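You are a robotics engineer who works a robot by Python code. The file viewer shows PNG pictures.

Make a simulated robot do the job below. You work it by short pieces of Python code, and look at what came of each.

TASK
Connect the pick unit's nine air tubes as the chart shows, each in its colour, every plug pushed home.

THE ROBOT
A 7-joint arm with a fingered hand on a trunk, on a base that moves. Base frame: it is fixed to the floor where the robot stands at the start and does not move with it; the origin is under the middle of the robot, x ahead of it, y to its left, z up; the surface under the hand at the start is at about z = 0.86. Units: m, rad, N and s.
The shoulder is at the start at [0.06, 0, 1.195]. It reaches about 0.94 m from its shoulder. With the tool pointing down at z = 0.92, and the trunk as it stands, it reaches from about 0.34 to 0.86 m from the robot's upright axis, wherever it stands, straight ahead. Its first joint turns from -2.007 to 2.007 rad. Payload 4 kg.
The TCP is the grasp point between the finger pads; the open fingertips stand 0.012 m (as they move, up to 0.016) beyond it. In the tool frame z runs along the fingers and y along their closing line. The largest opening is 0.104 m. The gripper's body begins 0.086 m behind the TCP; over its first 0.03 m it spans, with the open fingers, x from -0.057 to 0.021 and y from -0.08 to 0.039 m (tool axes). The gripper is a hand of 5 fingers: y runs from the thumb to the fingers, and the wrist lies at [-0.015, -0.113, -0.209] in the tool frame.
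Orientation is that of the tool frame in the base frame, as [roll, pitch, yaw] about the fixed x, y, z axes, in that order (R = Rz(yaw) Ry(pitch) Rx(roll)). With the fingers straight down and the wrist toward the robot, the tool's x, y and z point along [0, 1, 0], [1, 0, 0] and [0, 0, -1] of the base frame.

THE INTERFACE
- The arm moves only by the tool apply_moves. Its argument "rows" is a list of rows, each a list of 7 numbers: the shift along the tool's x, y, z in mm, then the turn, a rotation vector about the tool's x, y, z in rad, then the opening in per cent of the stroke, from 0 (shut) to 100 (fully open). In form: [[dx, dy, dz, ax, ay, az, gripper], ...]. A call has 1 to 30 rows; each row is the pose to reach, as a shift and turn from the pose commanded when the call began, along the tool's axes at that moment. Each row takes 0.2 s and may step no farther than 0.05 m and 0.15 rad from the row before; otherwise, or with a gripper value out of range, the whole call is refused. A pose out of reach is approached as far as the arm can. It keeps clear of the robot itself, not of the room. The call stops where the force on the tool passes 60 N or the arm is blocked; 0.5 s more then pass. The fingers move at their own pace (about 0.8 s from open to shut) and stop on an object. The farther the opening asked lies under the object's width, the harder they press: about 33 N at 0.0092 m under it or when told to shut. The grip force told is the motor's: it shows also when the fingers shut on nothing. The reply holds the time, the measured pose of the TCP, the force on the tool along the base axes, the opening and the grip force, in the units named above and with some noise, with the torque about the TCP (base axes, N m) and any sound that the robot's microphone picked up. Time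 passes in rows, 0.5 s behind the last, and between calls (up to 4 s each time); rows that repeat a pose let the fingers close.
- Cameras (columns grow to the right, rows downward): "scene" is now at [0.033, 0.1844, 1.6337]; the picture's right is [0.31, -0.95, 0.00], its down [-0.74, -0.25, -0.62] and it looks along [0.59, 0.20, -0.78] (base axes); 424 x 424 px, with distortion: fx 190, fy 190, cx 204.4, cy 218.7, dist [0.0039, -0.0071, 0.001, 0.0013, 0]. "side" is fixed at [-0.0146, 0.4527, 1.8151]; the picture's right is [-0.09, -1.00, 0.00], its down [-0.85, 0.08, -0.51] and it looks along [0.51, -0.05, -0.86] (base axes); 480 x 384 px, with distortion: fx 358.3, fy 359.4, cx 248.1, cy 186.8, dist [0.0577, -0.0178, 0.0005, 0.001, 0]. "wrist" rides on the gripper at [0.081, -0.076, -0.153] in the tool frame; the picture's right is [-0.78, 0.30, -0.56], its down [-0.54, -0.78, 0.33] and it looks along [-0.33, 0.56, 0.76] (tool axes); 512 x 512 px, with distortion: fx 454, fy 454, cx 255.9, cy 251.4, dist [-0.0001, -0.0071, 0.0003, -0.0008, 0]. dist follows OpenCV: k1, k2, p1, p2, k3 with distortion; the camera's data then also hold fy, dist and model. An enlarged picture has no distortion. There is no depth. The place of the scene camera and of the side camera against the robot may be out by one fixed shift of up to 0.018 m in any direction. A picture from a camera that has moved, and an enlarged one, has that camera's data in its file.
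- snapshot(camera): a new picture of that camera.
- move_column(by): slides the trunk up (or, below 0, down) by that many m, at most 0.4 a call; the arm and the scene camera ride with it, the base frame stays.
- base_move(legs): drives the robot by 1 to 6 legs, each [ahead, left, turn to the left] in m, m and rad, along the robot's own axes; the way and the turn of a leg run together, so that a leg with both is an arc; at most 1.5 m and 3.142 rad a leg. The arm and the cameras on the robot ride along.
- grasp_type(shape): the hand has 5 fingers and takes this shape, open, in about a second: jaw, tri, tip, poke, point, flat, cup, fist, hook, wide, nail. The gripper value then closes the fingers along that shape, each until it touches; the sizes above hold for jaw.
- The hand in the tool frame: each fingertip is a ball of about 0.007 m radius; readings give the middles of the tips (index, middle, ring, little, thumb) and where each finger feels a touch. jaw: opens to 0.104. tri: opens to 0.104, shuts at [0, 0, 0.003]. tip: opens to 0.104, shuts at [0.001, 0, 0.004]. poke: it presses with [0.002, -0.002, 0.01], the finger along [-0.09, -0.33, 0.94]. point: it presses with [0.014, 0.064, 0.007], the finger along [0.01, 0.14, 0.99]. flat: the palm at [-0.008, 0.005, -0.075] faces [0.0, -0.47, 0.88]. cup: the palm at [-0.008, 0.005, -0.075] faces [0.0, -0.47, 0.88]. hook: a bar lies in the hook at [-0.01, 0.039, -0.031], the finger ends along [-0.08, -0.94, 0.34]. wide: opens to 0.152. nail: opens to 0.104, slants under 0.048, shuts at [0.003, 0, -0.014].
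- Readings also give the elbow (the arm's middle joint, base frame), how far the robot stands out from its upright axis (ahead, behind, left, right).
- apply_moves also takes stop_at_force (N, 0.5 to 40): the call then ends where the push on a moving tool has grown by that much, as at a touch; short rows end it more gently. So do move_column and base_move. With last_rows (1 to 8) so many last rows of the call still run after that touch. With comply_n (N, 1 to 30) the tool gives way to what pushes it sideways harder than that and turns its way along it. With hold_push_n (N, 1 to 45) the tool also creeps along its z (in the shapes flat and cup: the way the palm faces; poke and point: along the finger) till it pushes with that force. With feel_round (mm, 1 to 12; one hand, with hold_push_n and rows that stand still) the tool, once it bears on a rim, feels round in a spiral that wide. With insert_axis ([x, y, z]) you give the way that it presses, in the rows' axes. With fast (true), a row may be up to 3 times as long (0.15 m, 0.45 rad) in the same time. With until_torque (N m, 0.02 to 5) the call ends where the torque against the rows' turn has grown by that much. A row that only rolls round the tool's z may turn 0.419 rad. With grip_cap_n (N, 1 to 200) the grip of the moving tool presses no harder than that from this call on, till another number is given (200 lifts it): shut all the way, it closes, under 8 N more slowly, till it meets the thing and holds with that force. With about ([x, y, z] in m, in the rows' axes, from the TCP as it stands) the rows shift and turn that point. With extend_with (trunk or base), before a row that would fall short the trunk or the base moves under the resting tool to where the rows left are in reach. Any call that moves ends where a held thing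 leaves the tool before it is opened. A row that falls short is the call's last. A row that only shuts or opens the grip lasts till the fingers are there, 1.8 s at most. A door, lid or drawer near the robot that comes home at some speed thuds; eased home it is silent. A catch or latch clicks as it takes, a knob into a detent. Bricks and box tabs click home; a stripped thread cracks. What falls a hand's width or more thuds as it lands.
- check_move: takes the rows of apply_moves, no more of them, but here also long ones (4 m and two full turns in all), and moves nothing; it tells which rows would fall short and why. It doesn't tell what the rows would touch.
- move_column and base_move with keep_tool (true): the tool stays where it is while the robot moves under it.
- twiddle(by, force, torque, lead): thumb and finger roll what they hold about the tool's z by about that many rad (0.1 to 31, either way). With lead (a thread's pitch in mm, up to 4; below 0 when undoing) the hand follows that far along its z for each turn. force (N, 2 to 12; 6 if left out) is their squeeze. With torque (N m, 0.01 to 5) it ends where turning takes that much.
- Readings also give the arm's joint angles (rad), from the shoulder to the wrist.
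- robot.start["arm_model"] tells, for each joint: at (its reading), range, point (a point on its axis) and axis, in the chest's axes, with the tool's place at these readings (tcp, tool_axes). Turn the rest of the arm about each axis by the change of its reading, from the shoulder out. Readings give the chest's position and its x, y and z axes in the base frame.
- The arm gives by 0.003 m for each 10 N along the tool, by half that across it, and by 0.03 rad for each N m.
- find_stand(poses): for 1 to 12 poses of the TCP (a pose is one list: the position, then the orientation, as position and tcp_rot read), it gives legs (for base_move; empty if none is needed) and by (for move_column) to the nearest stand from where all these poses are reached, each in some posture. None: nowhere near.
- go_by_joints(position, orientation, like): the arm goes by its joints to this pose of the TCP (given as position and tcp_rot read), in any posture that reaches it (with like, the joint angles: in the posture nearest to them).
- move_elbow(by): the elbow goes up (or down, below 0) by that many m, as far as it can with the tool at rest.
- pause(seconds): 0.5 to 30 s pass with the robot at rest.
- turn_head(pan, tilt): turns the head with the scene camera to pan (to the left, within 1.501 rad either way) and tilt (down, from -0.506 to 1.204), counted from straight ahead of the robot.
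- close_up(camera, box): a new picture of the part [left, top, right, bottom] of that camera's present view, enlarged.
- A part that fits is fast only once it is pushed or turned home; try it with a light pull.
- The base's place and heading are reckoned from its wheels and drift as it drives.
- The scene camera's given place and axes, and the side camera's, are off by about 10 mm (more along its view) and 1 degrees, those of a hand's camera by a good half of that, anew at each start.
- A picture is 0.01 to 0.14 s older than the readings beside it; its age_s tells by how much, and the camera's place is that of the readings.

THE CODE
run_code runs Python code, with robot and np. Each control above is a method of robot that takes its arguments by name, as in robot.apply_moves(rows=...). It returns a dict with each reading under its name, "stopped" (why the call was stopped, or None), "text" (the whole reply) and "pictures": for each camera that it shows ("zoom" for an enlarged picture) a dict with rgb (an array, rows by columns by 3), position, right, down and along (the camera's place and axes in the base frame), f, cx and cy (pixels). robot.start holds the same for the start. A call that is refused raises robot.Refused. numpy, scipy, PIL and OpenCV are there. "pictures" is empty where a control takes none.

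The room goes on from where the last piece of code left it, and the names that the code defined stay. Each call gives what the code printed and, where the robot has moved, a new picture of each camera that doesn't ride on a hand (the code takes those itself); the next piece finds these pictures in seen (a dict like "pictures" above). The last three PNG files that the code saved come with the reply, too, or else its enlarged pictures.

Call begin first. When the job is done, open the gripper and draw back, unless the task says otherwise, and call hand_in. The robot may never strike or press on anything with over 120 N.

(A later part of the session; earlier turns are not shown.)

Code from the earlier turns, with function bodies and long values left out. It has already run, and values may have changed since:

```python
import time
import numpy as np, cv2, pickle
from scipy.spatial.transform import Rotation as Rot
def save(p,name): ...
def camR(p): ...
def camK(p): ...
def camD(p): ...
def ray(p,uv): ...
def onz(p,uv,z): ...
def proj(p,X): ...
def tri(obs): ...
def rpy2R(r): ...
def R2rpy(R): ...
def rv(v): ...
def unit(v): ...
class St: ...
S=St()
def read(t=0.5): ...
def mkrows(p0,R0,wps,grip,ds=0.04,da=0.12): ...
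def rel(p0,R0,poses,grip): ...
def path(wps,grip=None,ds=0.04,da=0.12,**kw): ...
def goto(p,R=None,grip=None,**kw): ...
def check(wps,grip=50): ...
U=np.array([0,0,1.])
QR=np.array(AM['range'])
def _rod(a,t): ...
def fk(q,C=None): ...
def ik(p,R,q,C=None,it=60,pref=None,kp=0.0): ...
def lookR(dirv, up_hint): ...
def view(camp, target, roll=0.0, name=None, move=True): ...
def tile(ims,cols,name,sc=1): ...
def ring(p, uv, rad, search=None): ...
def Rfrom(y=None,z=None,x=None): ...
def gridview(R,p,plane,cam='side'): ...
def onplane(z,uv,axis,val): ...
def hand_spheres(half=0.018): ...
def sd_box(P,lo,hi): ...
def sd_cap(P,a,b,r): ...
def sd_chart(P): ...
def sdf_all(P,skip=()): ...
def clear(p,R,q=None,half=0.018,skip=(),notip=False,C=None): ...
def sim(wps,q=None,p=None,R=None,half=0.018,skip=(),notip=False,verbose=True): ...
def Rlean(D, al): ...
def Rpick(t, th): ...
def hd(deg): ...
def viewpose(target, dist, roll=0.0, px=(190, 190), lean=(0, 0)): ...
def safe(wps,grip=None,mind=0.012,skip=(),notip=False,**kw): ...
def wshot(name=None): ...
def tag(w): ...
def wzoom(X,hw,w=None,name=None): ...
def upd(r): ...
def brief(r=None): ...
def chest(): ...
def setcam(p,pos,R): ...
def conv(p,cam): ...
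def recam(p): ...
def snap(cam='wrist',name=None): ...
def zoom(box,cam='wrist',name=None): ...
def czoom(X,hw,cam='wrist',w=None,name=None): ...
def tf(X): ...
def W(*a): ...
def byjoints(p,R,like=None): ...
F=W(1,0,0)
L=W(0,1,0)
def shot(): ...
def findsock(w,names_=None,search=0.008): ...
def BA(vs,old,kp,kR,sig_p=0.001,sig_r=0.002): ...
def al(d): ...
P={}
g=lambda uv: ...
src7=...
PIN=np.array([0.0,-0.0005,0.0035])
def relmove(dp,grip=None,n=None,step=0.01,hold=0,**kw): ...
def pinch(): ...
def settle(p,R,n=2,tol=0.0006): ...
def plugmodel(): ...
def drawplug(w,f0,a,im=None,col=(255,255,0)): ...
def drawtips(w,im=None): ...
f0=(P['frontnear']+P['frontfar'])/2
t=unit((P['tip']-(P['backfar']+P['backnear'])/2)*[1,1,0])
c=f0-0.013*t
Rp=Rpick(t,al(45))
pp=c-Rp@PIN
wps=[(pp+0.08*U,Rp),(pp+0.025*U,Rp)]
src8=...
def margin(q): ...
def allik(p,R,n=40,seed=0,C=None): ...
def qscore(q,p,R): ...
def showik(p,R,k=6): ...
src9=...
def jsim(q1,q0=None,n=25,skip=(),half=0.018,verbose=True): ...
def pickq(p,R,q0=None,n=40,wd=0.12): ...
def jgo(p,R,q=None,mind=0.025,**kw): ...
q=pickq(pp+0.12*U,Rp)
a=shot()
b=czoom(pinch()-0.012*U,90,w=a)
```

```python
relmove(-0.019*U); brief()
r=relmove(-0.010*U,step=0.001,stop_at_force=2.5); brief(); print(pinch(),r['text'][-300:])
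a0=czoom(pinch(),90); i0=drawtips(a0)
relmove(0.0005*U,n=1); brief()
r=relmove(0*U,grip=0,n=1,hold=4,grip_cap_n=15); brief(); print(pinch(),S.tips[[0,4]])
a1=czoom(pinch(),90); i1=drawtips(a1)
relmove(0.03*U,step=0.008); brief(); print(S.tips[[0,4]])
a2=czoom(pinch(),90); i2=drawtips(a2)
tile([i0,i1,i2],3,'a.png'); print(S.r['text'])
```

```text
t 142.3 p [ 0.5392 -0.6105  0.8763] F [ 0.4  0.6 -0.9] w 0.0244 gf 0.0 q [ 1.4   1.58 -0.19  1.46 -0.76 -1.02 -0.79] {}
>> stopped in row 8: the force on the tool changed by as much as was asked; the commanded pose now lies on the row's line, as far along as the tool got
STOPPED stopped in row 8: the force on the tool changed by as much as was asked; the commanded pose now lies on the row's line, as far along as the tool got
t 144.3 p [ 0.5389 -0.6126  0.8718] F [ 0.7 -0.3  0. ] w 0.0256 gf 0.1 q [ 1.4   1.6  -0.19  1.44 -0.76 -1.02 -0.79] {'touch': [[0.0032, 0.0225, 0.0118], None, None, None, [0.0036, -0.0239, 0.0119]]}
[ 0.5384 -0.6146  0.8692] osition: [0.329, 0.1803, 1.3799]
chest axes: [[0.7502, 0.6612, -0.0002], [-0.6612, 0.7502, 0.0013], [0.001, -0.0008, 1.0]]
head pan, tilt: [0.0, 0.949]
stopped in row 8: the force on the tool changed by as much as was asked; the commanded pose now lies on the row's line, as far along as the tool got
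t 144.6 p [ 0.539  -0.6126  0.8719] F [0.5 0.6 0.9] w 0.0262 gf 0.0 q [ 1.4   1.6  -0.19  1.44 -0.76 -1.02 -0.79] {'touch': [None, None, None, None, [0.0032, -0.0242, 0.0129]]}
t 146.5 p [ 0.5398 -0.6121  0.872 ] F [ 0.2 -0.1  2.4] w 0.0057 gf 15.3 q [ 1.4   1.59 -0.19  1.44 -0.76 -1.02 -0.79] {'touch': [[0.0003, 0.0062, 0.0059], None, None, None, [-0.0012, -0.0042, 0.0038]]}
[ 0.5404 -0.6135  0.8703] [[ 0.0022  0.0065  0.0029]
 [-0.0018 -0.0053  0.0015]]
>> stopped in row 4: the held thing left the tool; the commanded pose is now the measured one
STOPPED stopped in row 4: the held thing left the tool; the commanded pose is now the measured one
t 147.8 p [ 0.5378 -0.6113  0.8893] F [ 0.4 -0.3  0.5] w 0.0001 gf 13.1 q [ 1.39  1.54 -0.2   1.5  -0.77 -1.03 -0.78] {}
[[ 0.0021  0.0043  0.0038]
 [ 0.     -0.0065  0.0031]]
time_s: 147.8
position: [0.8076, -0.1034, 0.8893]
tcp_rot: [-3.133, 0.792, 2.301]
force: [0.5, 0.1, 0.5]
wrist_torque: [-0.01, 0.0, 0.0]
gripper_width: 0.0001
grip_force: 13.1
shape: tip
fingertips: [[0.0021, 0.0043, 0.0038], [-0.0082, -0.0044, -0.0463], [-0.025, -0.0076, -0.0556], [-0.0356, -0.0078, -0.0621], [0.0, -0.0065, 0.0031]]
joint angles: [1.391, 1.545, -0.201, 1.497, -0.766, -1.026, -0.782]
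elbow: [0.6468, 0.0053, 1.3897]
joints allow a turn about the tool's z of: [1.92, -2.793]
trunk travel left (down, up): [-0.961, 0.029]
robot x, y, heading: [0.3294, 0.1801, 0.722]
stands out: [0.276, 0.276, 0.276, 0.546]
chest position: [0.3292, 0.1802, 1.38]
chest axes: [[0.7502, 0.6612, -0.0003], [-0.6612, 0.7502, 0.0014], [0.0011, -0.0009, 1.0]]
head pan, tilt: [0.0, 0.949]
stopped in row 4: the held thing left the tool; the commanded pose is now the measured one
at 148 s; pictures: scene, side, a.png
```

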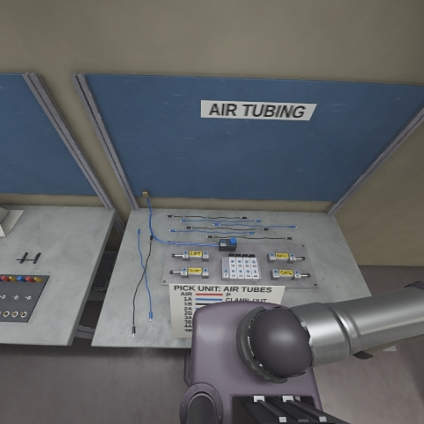

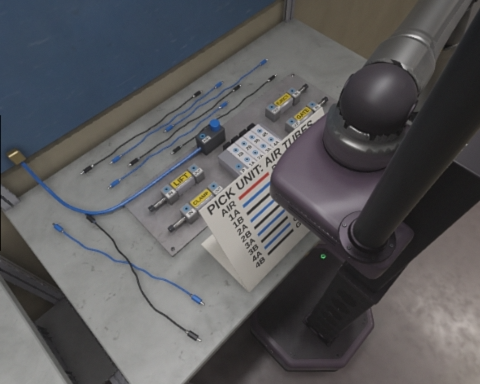

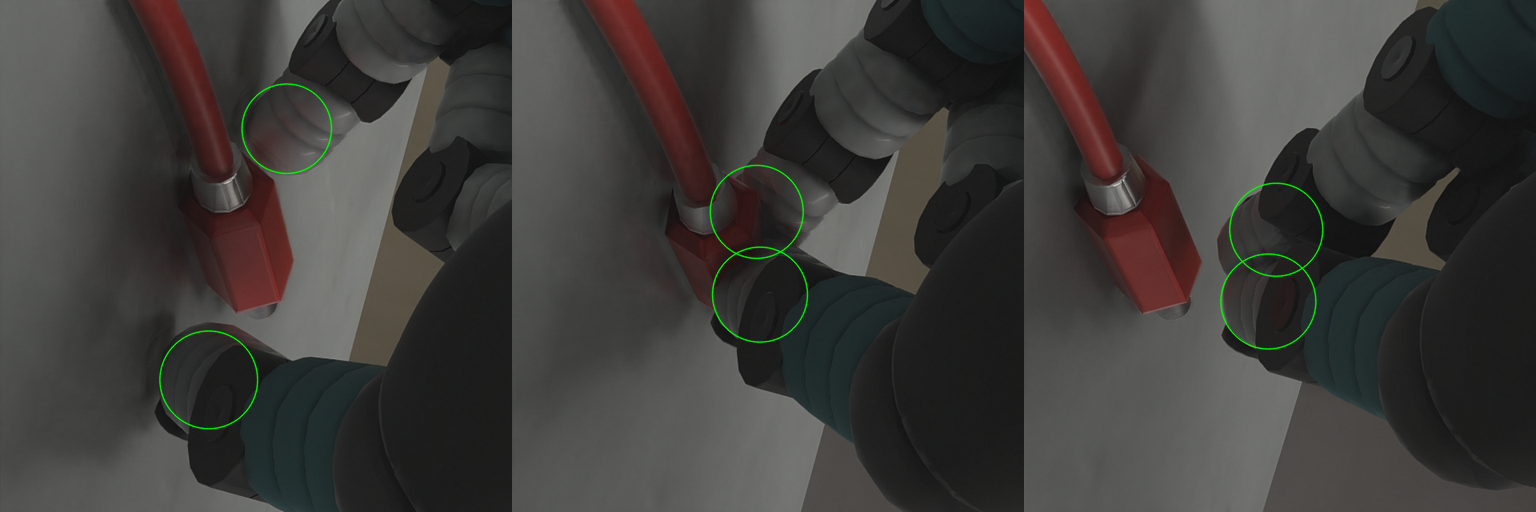

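```python
relmove(0.008*U,grip=25,n=1,hold=2); read()
b=czoom(pinch()-0.02*U,70); 
save(drawtips(b,drawplug(b,f0,t)),'a.png'); brief(); print(S.tips[[0,4]])
```

```text
t 150.1 p [ 0.5388 -0.6116  0.8977] F [0.1 0.1 0. ] w 0.0258 gf 0.1 q [ 1.39  1.52 -0.2   1.52 -0.77 -1.03 -0.78] {}
[[-0.0003  0.0198  0.0041]
 [-0.0001 -0.0208  0.0031]]
at 150 s; pictures: scene, side, a.png
```

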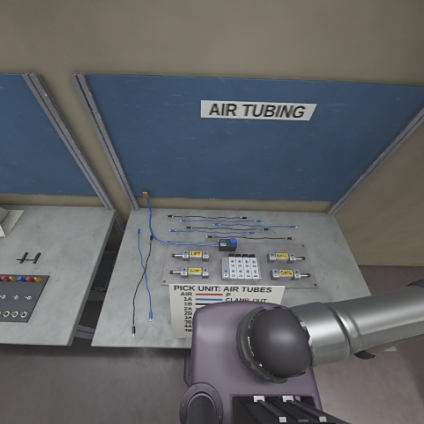

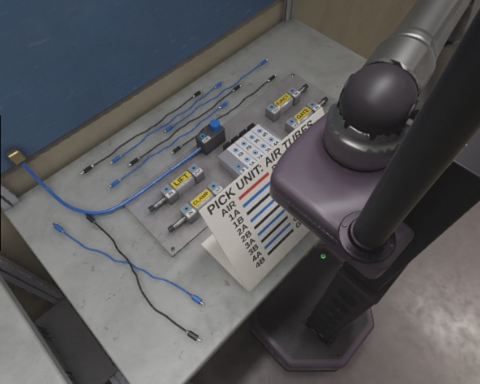

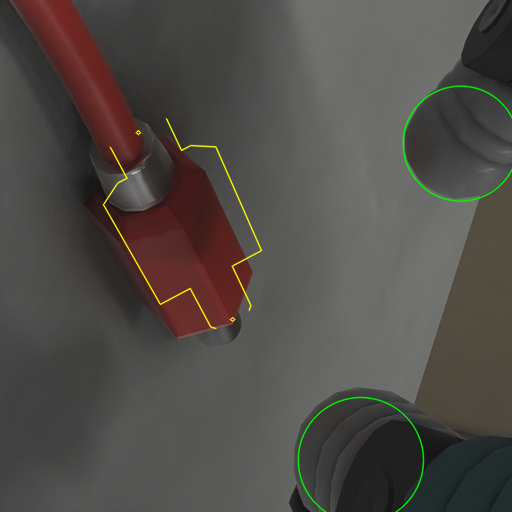

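```python
A=onz(b,(124,147),0.866); B=onz(b,(221,330),0.866); print(A,B,np.linalg.norm(A-B))
t=unit(B-A); f0=(A+B)/2+t*(0.0231-0.012); print(f0,t)
c=f0-0.013*t; c[2]=0.867
Rp=Rpick(t,al(45)); pp=c-Rp@PIN
goto(pp+0.012*U,Rp,grip=22); settle(pp+0.012*U,Rp)
r=relmove(-0.014*U,step=0.001,stop_at_force=2.5); read(); brief(); print(pinch())
r=relmove(-0.0012*U,n=1); read(); brief(); print(pinch())
ims=[drawtips(czoom(pinch(),70))]
for g in (16,12,9):
    relmove(0*U,grip=g,n=1,hold=2,grip_cap_n=5); brief(); print(pinch(),S.tips[[0,4]].ravel())
    ims.append(drawtips(czoom(pinch(),70)))
tile(ims,4,'a.png',0.75)
```

```text
[ 0.5367 -0.5906  0.866 ] [ 0.5369 -0.6361  0.866 ] 0.04547930437955344
[ 0.5368 -0.6245  0.866 ] [ 0.0047 -1.      0.    ]
>> stopped in row 14: the force on the tool changed by as much as was asked; the commanded pose now lies on the row's line, as far along as the tool got
STOPPED stopped in row 14: the force on the tool changed by as much as was asked; the commanded pose now lies on the row's line, as far along as the tool got
t 156.3 p [ 0.5375 -0.6106  0.872 ] F [-0.1  0.2  0.7] w 0.0249 gf 0.0 q [ 1.4   1.6  -0.2   1.45 -0.76 -1.03 -0.78] {'touch': [None, None, None, None, [0.0041, -0.0231, 0.0115]]}
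[ 0.5374 -0.6135  0.8694]
t 157.6 p [ 0.5357 -0.6097  0.8698] F [-0.6  0.5  4.9] w 0.0184 gf 0.6 q [ 1.4   1.6  -0.2   1.45 -0.76 -1.03 -0.78] {'touch': [[0.0031, 0.0153, 0.0127], None, None, None, [0.0029, -0.0201, 0.0128]]}
[ 0.5338 -0.612   0.8681]
t 158.9 p [ 0.5375 -0.6101  0.8711] F [0.8 0.4 5. ] w 0.0161 gf 2.0 q [ 1.4   1.6  -0.2   1.45 -0.76 -1.03 -0.78] {'touch': [[0.0035, 0.0119, 0.0105], None, None, None, [0.0018, -0.0082, 0.0062]]}
[ 0.5378 -0.6115  0.869 ] [ 0.0007  0.0131  0.0031  0.0002 -0.0126  0.0019]
t 160.1 p [ 0.5374 -0.6099  0.8713] F [0.6 1.3 5.5] w 0.0123 gf 1.1 q [ 1.4   1.6  -0.2   1.45 -0.76 -1.03 -0.78] {'touch': [[0.0034, 0.0122, 0.0097], None, None, None, [0.0021, -0.0067, 0.005]]}
[ 0.537  -0.6115  0.8684] [ 0.0015  0.0119  0.0039  0.0005 -0.0127  0.0024]
t 161.0 p [ 0.5376 -0.61    0.8714] F [0.9 1.2 5.7] w 0.0112 gf 5.3 q [ 1.4   1.6  -0.2   1.45 -0.76 -1.03 -0.78] {'touch': [[0.0037, 0.0097, 0.0092], None, None, None, [0.0014, -0.0071, 0.0044]]}
[ 0.5377 -0.6115  0.8693] [ 0.0015  0.0119  0.0039 -0.0006 -0.0117  0.0012]
at 161 s; pictures: scene, side, a.png
```

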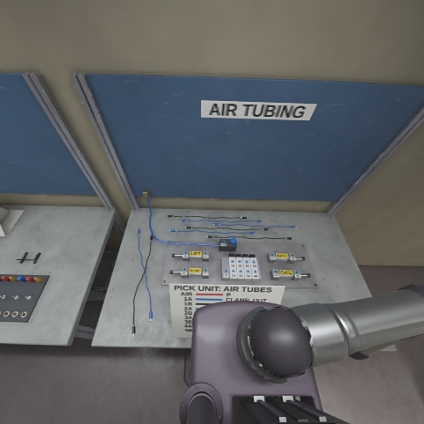

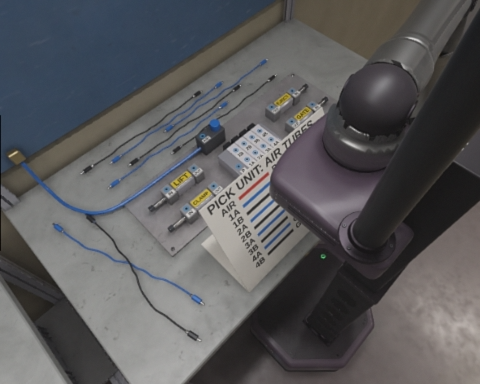

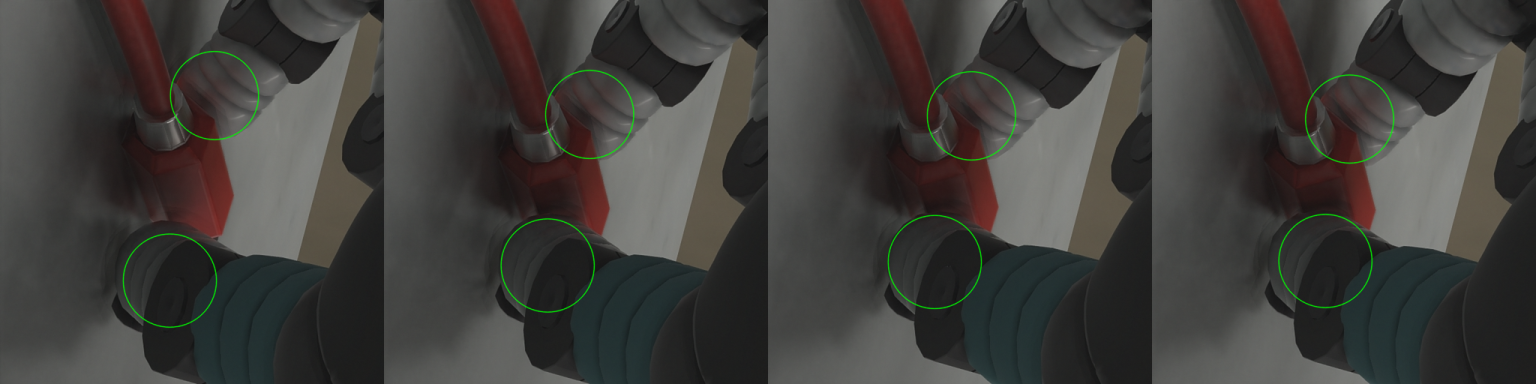

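```python
ims=[]
relmove(0.008*U,grip=6,step=0.004,grip_cap_n=5); brief(); print(S.tips[[0,4]].ravel()); ims.append(drawtips(czoom(pinch(),70)))
relmove(0.03*U,step=0.008); brief(); print(S.tips[[0,4]].ravel()); ims.append(drawtips(czoom(pinch(),70)))
ims.append(snap())
tile(ims,3,'a.png')
```

```text
t 162.0 p [ 0.5359 -0.6097  0.8774] F [0.2 0.2 0.2] w 0.0091 gf 3.2 q [ 1.39  1.58 -0.21  1.47 -0.76 -1.03 -0.78] {'touch': [[0.0032, 0.0041, 0.0065], None, None, None, [0.0029, -0.0043, 0.0038]]}
[ 0.0011  0.0088  0.0039  0.0003 -0.01    0.0023]
>> stopped in row 4: the held thing left the tool; the commanded pose is now the measured one
STOPPED stopped in row 4: the held thing left the tool; the commanded pose is now the measured one
t 163.1 p [ 0.5376 -0.6109  0.8878] F [ 0.2 -0.5 -0.1] w 0.0068 gf 0.1 q [ 1.38  1.55 -0.21  1.5  -0.76 -1.04 -0.77] {}
[ 0.001   0.01    0.004  -0.0003 -0.0098  0.0028]
at 163 s; pictures: scene, side, a.png
```

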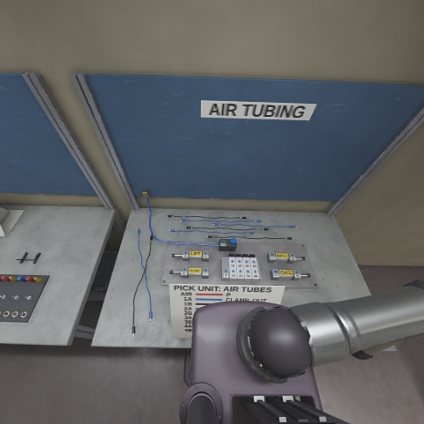

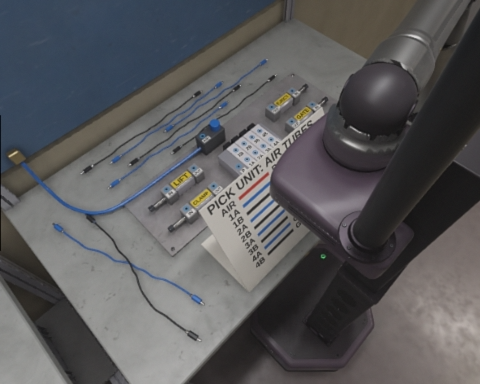

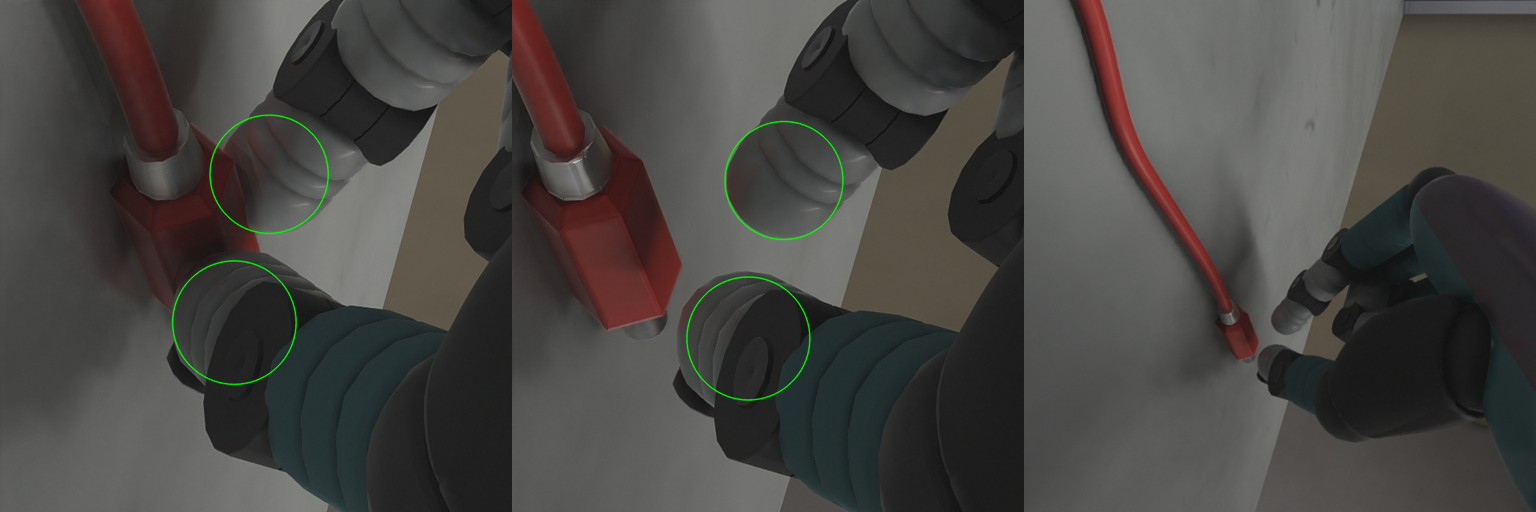

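```python
relmove(0.05*U,grip=25,step=0.025)
upd(robot.grasp_type(shape='nail')); 
Rv=Rpick(t,0); pv=c+0.05*U
sim([(pv,Rv)]); q=pickq(pv,Rv); print(q); jsim(q)
relmove(0*U,grip=25,n=1)
jgo(pv,Rv,q); settle(pv,Rv); a=shot(); brief(); print(S.tips[[0,4]])
b=czoom(c,70,w=a)
tile([drawtips(a),drawtips(b,drawplug(b,f0,t))],2,'a.png')
```

```text
sim err 0.0000 margin 0.58 q [ 1.35  1.51 -0.39  1.08 -1.77 -1.05  0.73] [(0.046, 'table', 'tip'), (0.0527, 'carriage', 'upper'), (0.1442, 'plate', 'idx'), (0.1728, 'rodG', 'idx')]
[ 1.3918  1.4947 -0.3212  1.0818 -1.8472 -1.0118  0.7389]
jsim [(0.046, 'table', 'tip'), (0.0538, 'carriage', 'upper'), (0.1319, 'plate', 'idx'), (0.161, 'rodG', 'idx')] min [ 0.5359 -0.612   0.917 ] max [ 0.5696 -0.6078  0.9389]
t 171.4 p [ 0.5362 -0.6121  0.9187] F [-0.1 -0.2 -0.3] w 0.0269 gf 0.0 q [ 1.4   1.49 -0.31  1.09 -1.85 -1.01  0.73] {}
[[ 0.0022  0.0205 -0.0138]
 [ 0.0018 -0.0209 -0.0149]]
at 171 s; pictures: scene, side, a.png
```

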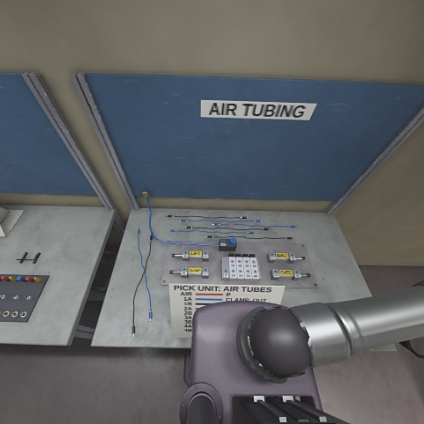

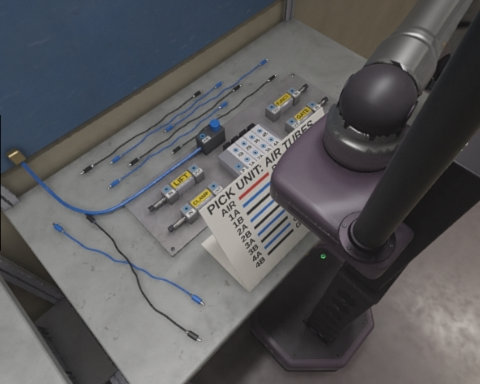

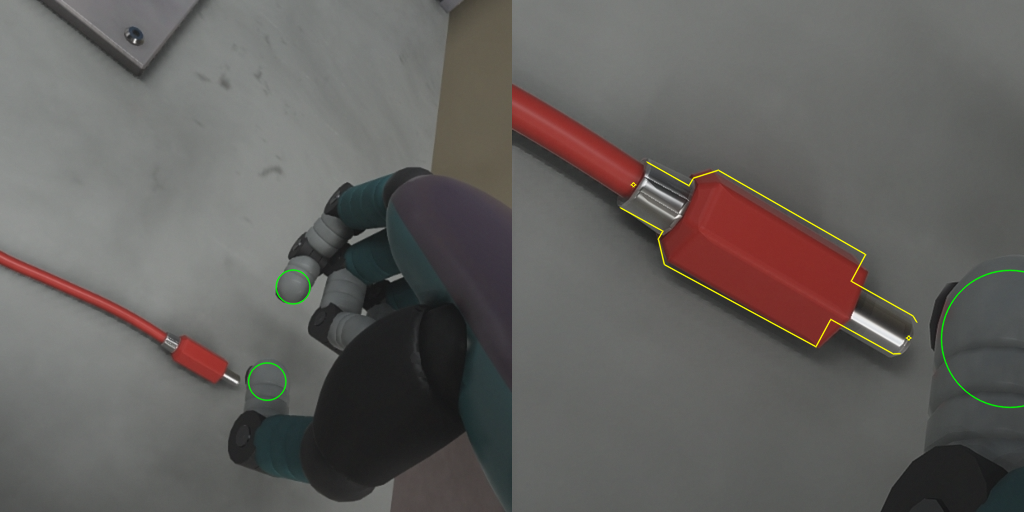

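```python
NPIN=np.array([0.003,-0.0003,-0.014])
pn=W(c[0]-0.0005,c[1],0.868)-Rv@NPIN
goto(pn+0.02*U,Rv); goto(pn+0.005*U,Rv); settle(pn+0.005*U,Rv); brief()
r=relmove(-0.008*U,step=0.001,stop_at_force=3); brief(); print(pinch())
ims=[drawtips(czoom(pinch(),70))]
r=relmove(0*U,grip=0,n=1,hold=7,grip_cap_n=5,hold_push_n=3); brief(); print(pinch(),S.tips[[0,4]].ravel()); ims.append(drawtips(czoom(pinch(),70)))
relmove(0.04*U,step=0.008); brief(); print(S.tips[[0,4]].ravel()); ims.append(drawtips(czoom(pinch(),70)))
tile(ims,3,'a.png')
```

```text
t 174.4 p [ 0.5364 -0.613   0.8582] F [-0.3 -0.4  0.1] w 0.0269 gf 0.0 q [ 1.42  1.66 -0.32  0.9  -1.83 -1.    0.76] {}
>> stopped in row 8: the force on the tool changed by as much as was asked; the commanded pose now lies on the row's line, as far along as the tool got
STOPPED stopped in row 8: the force on the tool changed by as much as was asked; the commanded pose now lies on the row's line, as far along as the tool got
t 176.7 p [ 0.538  -0.6146  0.8542] F [0.6 1.1 2.1] w 0.0259 gf 0.1 q [ 1.42  1.68 -0.32  0.89 -1.83 -1.    0.76] {'touch': [[0.006, 0.0162, -0.0069], None, None, None, None]}
[ 0.5377 -0.6127  0.8686]
t 179.3 p [ 0.5377 -0.6147  0.854 ] F [0.1 0.4 3. ] w 0.0092 gf 4.6 q [ 1.42  1.68 -0.32  0.89 -1.83 -1.    0.76] {'touch': [[0.0038, 0.008, -0.0111], None, None, None, [0.003, -0.0081, -0.0125]]}
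[ 0.5356 -0.6118  0.8691] [ 0.0026  0.0107 -0.0148  0.0034 -0.0147 -0.0155]
t 180.9 p [ 0.5373 -0.6161  0.8927] F [-0.1  0.2 -0.7] w 0.008 gf 5.7 q [ 1.4   1.57 -0.34  1.   -1.83 -1.02  0.75] {'touch': [[0.0019, 0.0053, -0.0097], None, None, None, [0.0025, -0.0082, -0.0096]]}
[ 0.0038  0.0096 -0.0137  0.0035 -0.0126 -0.0153]
at 181 s; pictures: scene, side, a.png
```

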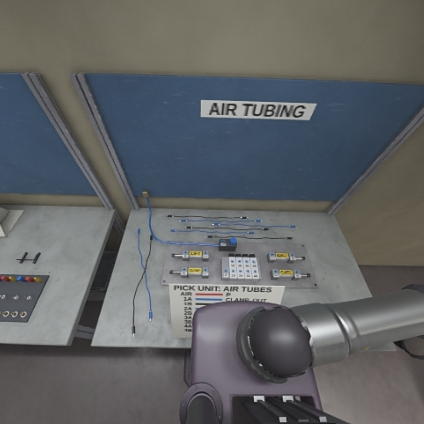

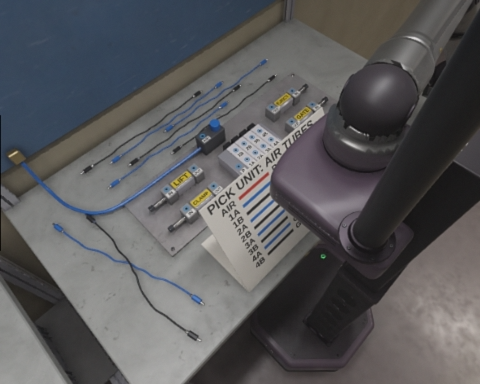

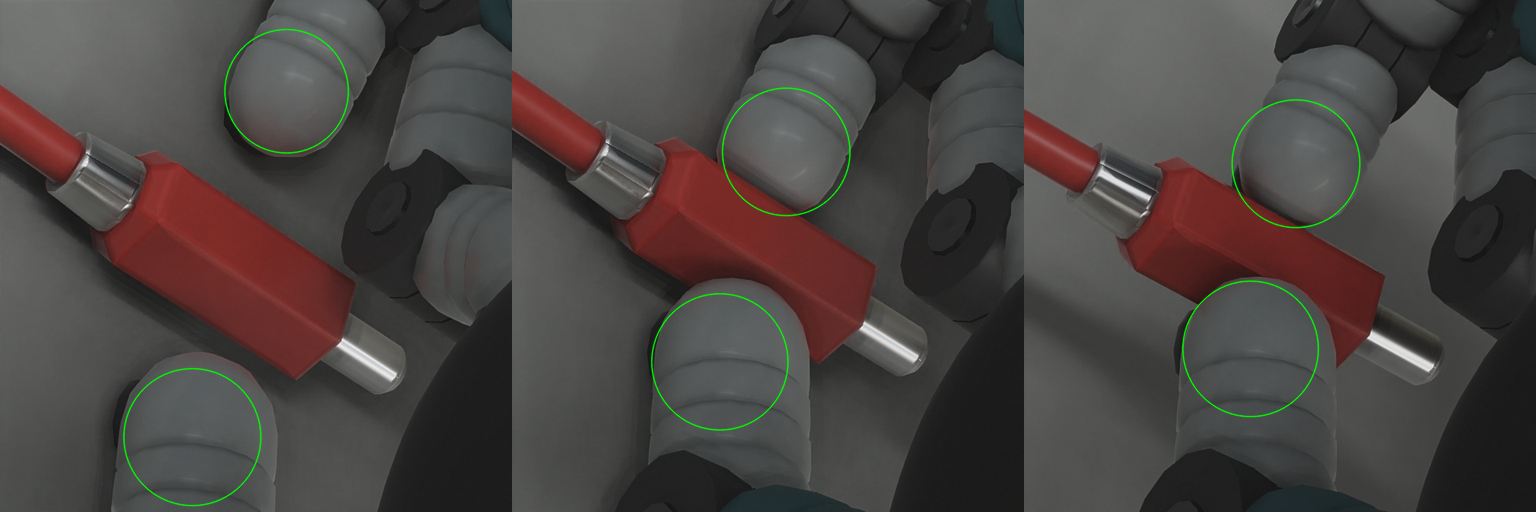

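```python
ims=[]
relmove(0.05*U+0.01*L,step=0.01); brief(); print(S.tips[[0,4]].ravel()); ims.append(drawtips(czoom(pinch(),70)))
relmove(0.06*U+0.04*L,step=0.01); read(3); brief(); print(S.tips[[0,4]].ravel()); ims.append(drawtips(czoom(pinch(),70)))
ims.append(snap())
robot.turn_head(pan=-0.7,tilt=1.1); read()
ims.append(czoom(W(0.54,-0.45,0.92),50,'scene')); 
tile(ims,4,'a.png',0.8)
```

```text
t 183.2 p [ 0.5366 -0.6048  0.9409] F [0.7 0.  0.4] w 0.0074 gf 5.4 q [ 1.37  1.43 -0.35  1.17 -1.82 -1.04  0.72] {'touch': [[0.0028, 0.0034, -0.0106], None, None, None, [0.0047, -0.0073, -0.0102]]}
[ 0.0038  0.0096 -0.0137  0.0035 -0.0126 -0.0153]
t 188.4 p [ 0.5355 -0.5629  1.0007] F [ 0.1  0.1 -0. ] w 0.0074 gf 5.2 q [ 1.33  1.23 -0.36  1.44 -1.81 -1.02  0.63] {'touch': [[0.002, 0.004, -0.0102], None, None, None, [0.0046, -0.0076, -0.0096]]}
[ 0.0038  0.0096 -0.0137  0.0035 -0.0126 -0.0153]
at 190 s; pictures: scene, side, a.png
```

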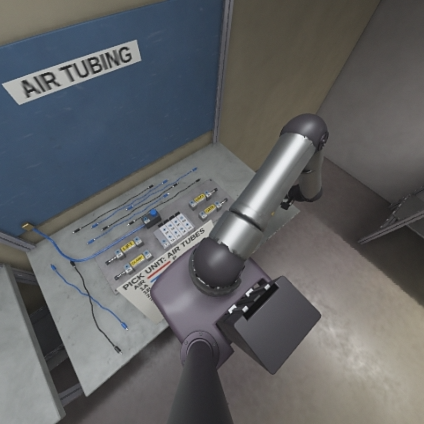

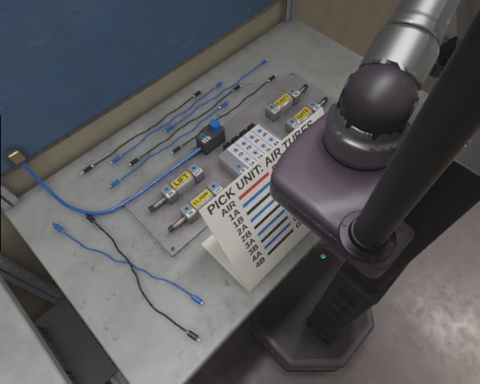

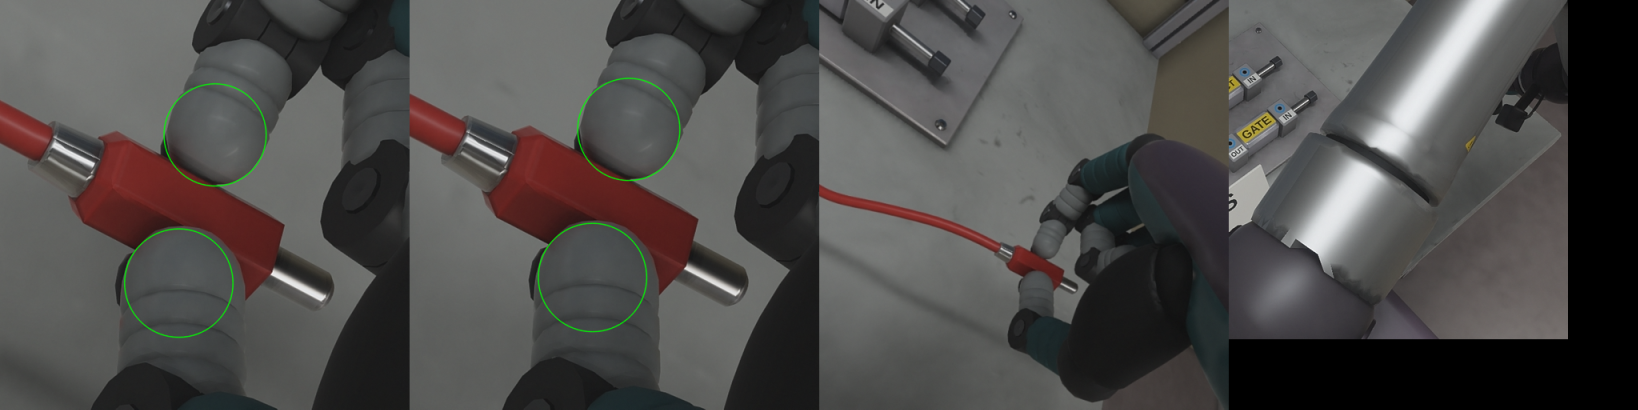

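```python
robot.turn_head(pan=0,tilt=1.0); read()
goto(W(0.537,-0.612,0.90),Rv,ds=0.015); goto(W(0.537,-0.614,0.862),Rv,ds=0.008)
r=relmove(-0.012*U,step=0.001,stop_at_force=2); brief()
relmove(0*U,grip=25,n=1,hold=2)
relmove(0.06*U,step=0.02); a=shot()
b=czoom(c,70,w=a)
tile([drawtips(a),drawtips(b,drawplug(b,f0,t))],2,'a.png')
```

```text
>> stopped in row 10: the force on the tool changed by as much as was asked; the commanded pose now lies on the row's line, as far along as the tool got
STOPPED stopped in row 10: the force on the tool changed by as much as was asked; the commanded pose now lies on the row's line, as far along as the tool got
t 198.2 p [ 0.5341 -0.6132  0.8562] F [-0.2 -0.4  0.9] w 0.0076 gf 4.5 q [ 1.42  1.66 -0.32  0.91 -1.83 -1.    0.75] {'touch': [[0.0024, 0.0042, -0.0105], None, None, None, [0.002, -0.0081, -0.0105]]}
at 202 s; pictures: scene, side, a.png
```

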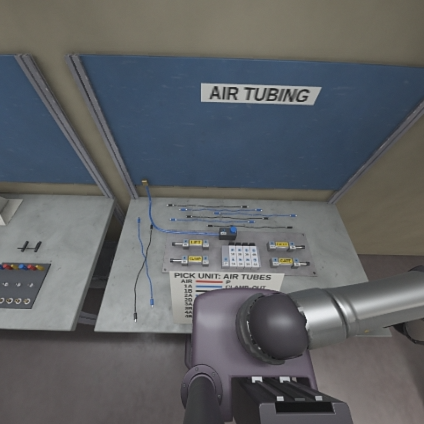

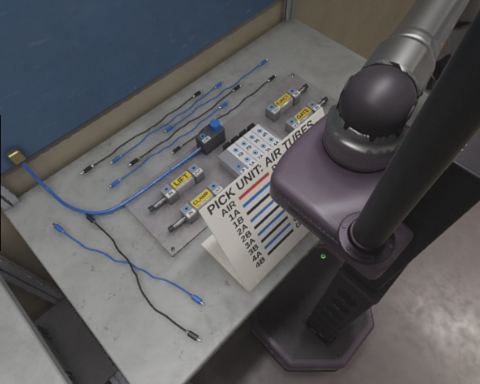

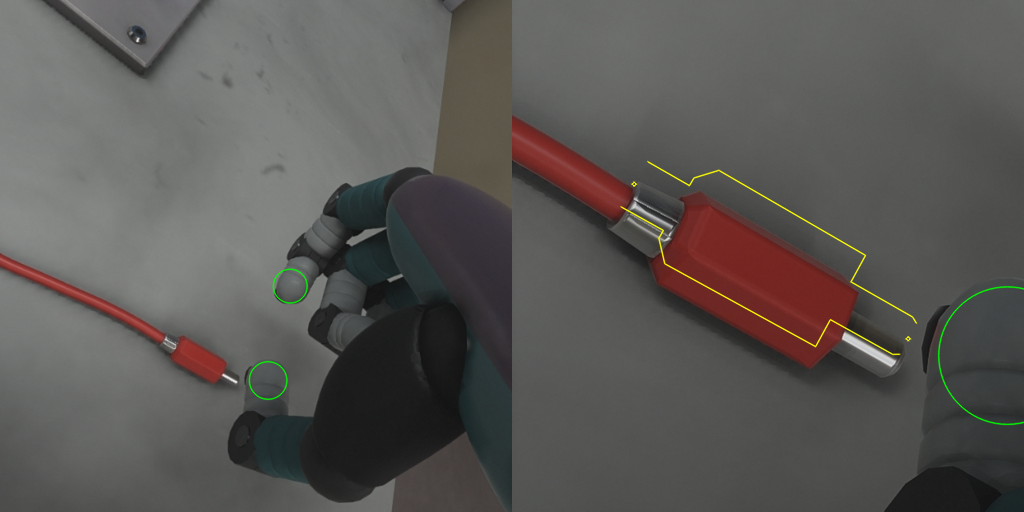

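```python
src10=r'''
from scipy.optimize import minimize
def colscore(rgb,col):
    im=cv2.GaussianBlur(rgb.astype(np.float32),(0,0),1.0); r,g,b=im[...,0],im[...,1],im[...,2]
    if col=='red': s=((r-np.maximum(g,b))/(r+8)-0.30)/0.12
    elif col=='blue': s=np.minimum(((b-r)/(b+8)-0.36)/0.12,((b-g)/(b+8)-0.12)/0.08)
    else:
        v=im.mean(2); bg=np.percentile(v,70); s=np.minimum((0.5*bg-v)/(0.1*bg),(0.25-(im.max(2)-im.min(2))/(im.max(2)+8))/0.08)
    return np.clip(s,-1,1)
def frame_of(a):
    b=unit(np.cross(a,U if abs(a[2])<0.9 else F)); return b,np.cross(a,b)
def bodypts(f0,a,roll=None):
    b,c=frame_of(a)
    if roll is None: an=np.arange(12)*np.pi/6; r=0.0066
    else: an=np.arange(6)*np.pi/3+roll; r=0.007
    ring_=np.cos(an)[:,None]*b+np.sin(an)[:,None]*c
    return np.vstack([f0+r*ring_,f0-0.025*a+r*ring_,f0-0.0275*a+0.0045*ring_])
def pin_proj(w,X):
    Xc=(X-w['position'])@np.array([w['right'],w['down'],w['along']]).T
    if 'dist' in w and np.any(w['dist']): return proj(w,X)
    return np.c_[Xc[:,0]/Xc[:,2]*w['f']+w['cx'],Xc[:,1]/Xc[:,2]*w.get('fy',w['f'])+w['cy']]
def hullsum(cs,uv):
    h=cv2.convexHull(uv.astype(np.float32)).reshape(-1,2).astype(float); H,Wd=cs.shape[0],cs.shape[1]-1
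    y0,y1=max(0,int(np.ceil(h[:,1].min()))),min(H-1,int(np.floor(h[:,1].max())))
    if y1<y0: return -1e3
    ys=np.arange(y0,y1+1); a=h; b=np.roll(h,-1,0); dy=b[:,1]-a[:,1]; dy[np.abs(dy)<1e-9]=1e-9
    t=(ys[:,None]-a[:,1])/dy; x=a[:,0]+t*(b[:,0]-a[:,0]); ok=(t>=0)&(t<=1)
    lo=np.clip(np.where(ok,x,1e9).min(1)+0.5,0,Wd-1e-6); hi=np.clip(np.where(ok,x,-1e9).max(1)+0.5,0,Wd-1e-6)
    def I(x): i=x.astype(int); f=x-i; return cs[ys,i]*(1-f)+cs[ys,i+1]*f
    return float((I(hi)-I(lo))[hi>lo].sum())
def cums(s): return np.c_[np.zeros(len(s)),np.cumsum(s,1)]
def fit_lying(ws,col,f0,t,z=0.866,free=False,spread=0.006,n=10):
    ws=ws if isinstance(ws,list) else [ws]; cs=[cums(colscore(w['rgb'],col)) for w in ws]
    az0=np.arctan2(t[1],t[0]); el0=np.arcsin(t[2]) if free else 0; c0=f0-0.0135*t
    def un(x):
        az=az0+x[2]*0.05; el=el0+(x[5]*0.05 if free else 0); a=np.array([np.cos(az)*np.cos(el),np.sin(az)*np.cos(el),np.sin(el)])
        c=np.array([c0[0]+x[0]*0.001,c0[1]+x[1]*0.001,(c0[2]+x[4]*0.001) if free else z]); return c+0.0135*a,a,x[3]*0.2
    ar=[(w['f']/np.linalg.norm(c0-w['position']))**2*0.0135*0.027 for w in ws]
    def cost(x):
        P_=bodypts(*un(x)); return -np.mean([hullsum(c,pin_proj(w,P_))/A for c,w,A in zip(cs,ws,ar)])
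    rng=np.random.default_rng(0); N=6 if free else 4
    st=[np.r_[rng.normal(0,spread*1000,2),rng.normal(0,4),rng.uniform(0,5),rng.normal(0,2,2)][:N]*(i>0) for i in range(300)]
    st=sorted(st,key=cost)[:n//2]
    best=min((minimize(cost,x,method='Nelder-Mead',options=dict(initial_simplex=np.vstack([x,x+np.eye(N)*1.5]),xatol=0.02,fatol=1e-4,maxfev=500)) for x in st),key=lambda r:r.fun)
    f,a,ro=un(best.x); return f,a,ro,-best.fun
def drawfit(w,f0,a,roll=None,im=None,col=(255,255,0)):
    im=w['rgb'].copy() if im is None else im; b,c=frame_of(a); an=np.arange(16)*np.pi/8; rg=np.cos(an)[:,None]*b+np.sin(an)[:,None]*c
    for P_ in (bodypts(f0,a,roll),np.vstack([f0+0.0029*rg,f0+0.012*a+0.0029*rg]),np.vstack([f0-0.0275*a+0.00335*rg,f0-0.0342*a+0.00335*rg])):
        h=cv2.convexHull(pin_proj(w,P_).astype(np.float32)); cv2.polylines(im,[np.round(h*8).astype(np.int32)],True,col,1,cv2.LINE_AA,3)
    return im
def bright(im,g=1.5):
    im=im['rgb'] if isinstance(im,dict) else im
    return (255*(im/255.)**(1/g)).astype(np.uint8)
'''
open('lib10.py','w').write(src10); exec(src10)
t0_=time.time(); f0,t,ro,sc_=fit_lying(b,'red',f0,t); print(f0,t,ro,sc_,time.time()-t0_)
i0=drawfit(b,f0,t,ro)
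c=f0-0.017*t; c[2]=0.868
Rp=Rpick(t,al(50)); pn=c-Rp@NPIN
print(clear(pn,Rp,notip=True)[:3])
jgo(pn+0.05*U,Rp,mind=0.02); goto(pn+0.006*U,Rp,ds=0.02); settle(pn+0.006*U,Rp); brief()
r=relmove(-0.009*U,step=0.001,stop_at_force=3); brief(); print(pinch())
ims=[i0,drawtips(czoom(pinch(),70))]
r=relmove(0*U,grip=0,n=1,hold=7,grip_cap_n=5,hold_push_n=3,insert_axis=[float(x) for x in S.R.T@-U]); brief(); print(pinch(),S.tips[[0,4]].ravel()); ims.append(drawtips(czoom(pinch(),70)))
relmove(0.04*U,step=0.008); brief(); print(S.tips[[0,4]].ravel()); ims.append(drawtips(czoom(pinch(),70)))
tile(ims,4,'a.png',0.8)
```

```text
[ 0.5331 -0.624   0.866 ] [-0.0085 -1.      0.    ] 1.01180331267157 0.9455178222404292 0.19983911514282227
[(-0.0026, 'table', 'idx'), (0.1107, 'plate', 'idx'), (0.1565, 'rodG', 'idx')]
t 206.3 p [ 0.532  -0.6193  0.8668] F [-0.4  0.3 -0.4] w 0.0262 gf 0.1 q [ 1.34  1.64 -0.28  1.44 -0.64 -1.14 -0.81] {}
>> stopped in row 9: the force on the tool changed by as much as was asked; the commanded pose now lies on the row's line, as far along as the tool got
STOPPED stopped in row 9: the force on the tool changed by as much as was asked; the commanded pose now lies on the row's line, as far along as the tool got
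t 208.9 p [ 0.5343 -0.6208  0.8609] F [0.3 0.3 1. ] w 0.0261 gf 0.0 q [ 1.34  1.66 -0.28  1.41 -0.64 -1.13 -0.8 ] {'touch': [None, None, None, None, [0.0082, -0.0153, -0.008]]}
[ 0.5342 -0.6083  0.8689]
t 211.4 p [ 0.5323 -0.621   0.8603] F [0.4 0.5 3.2] w 0.0087 gf 5.9 q [ 1.34  1.66 -0.28  1.41 -0.64 -1.13 -0.8 ] {'touch': [[0.0021, 0.0058, -0.0101], None, None, None, [0.0034, -0.0084, -0.0099]]}
[ 0.5312 -0.6081  0.8669] [ 0.0043  0.0111 -0.0135  0.002  -0.0135 -0.0147]
>> stopped in row 5: the held thing left the tool; the commanded pose is now the measured one
STOPPED stopped in row 5: the held thing left the tool; the commanded pose is now the measured one
t 213.2 p [ 0.5325 -0.6217  0.8997] F [ 1.   0.3 -0.2] w 0.0001 gf 0.0 q [ 1.31  1.55 -0.29  1.52 -0.65 -1.14 -0.79] {}
[ 0.0037  0.0044 -0.0132  0.002  -0.0091 -0.0145]
at 213 s; pictures: scene, side, a.png
```

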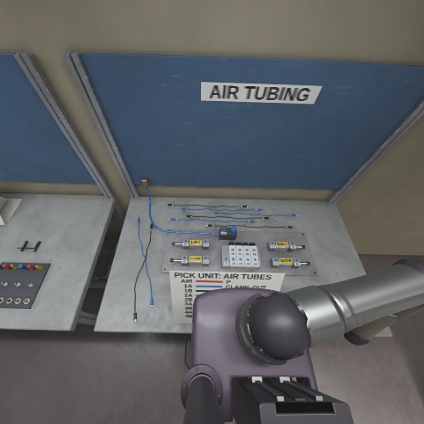

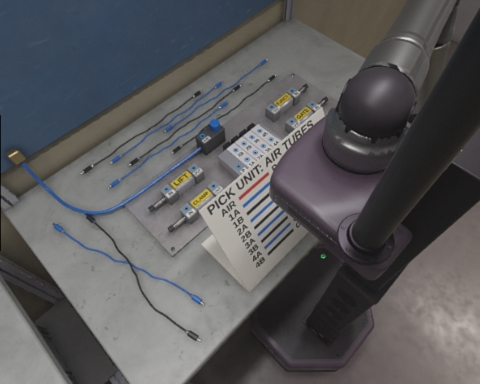

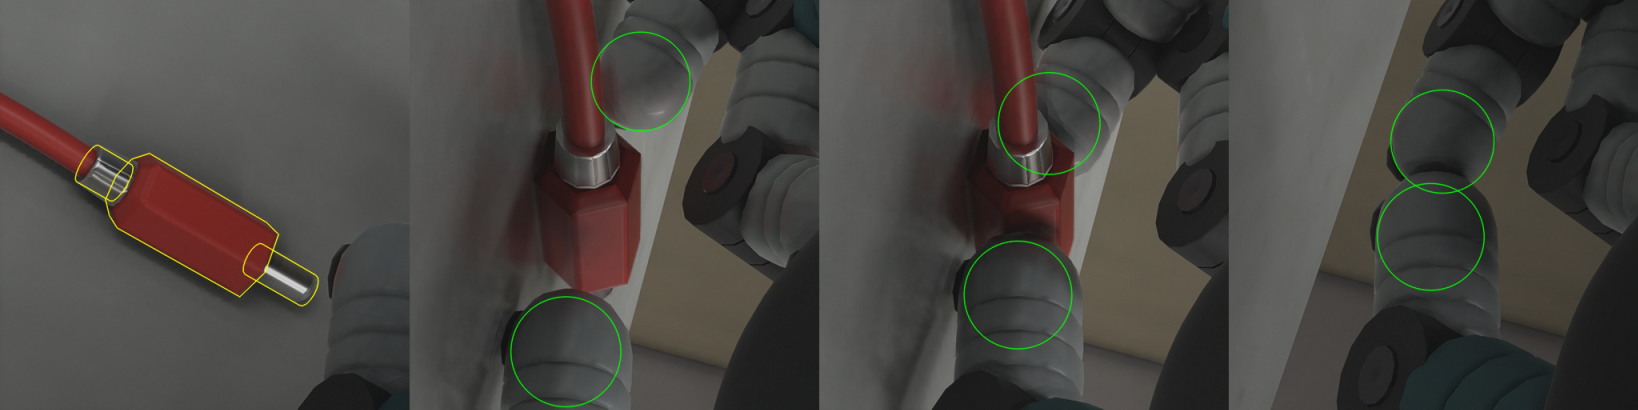

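```python
relmove(0.02*U,grip=25,n=1,hold=1)
pv=c+0.05*U; jgo(pv,Rv,mind=0.02); a=shot(); b=czoom(c,90,w=a)
f0,t,ro,sc_=fit_lying(b,'red',f0,t,spread=0.01); print(f0,t,ro,sc_)
tile([a,drawfit(b,f0,t,ro)],2,'a.png')
```

```text
[ 0.5291 -0.6256  0.866 ] [-0.0405 -0.9992  0.    ] 1.0008820132127165 0.9248506977053776
at 217 s; pictures: scene, side, a.png
```

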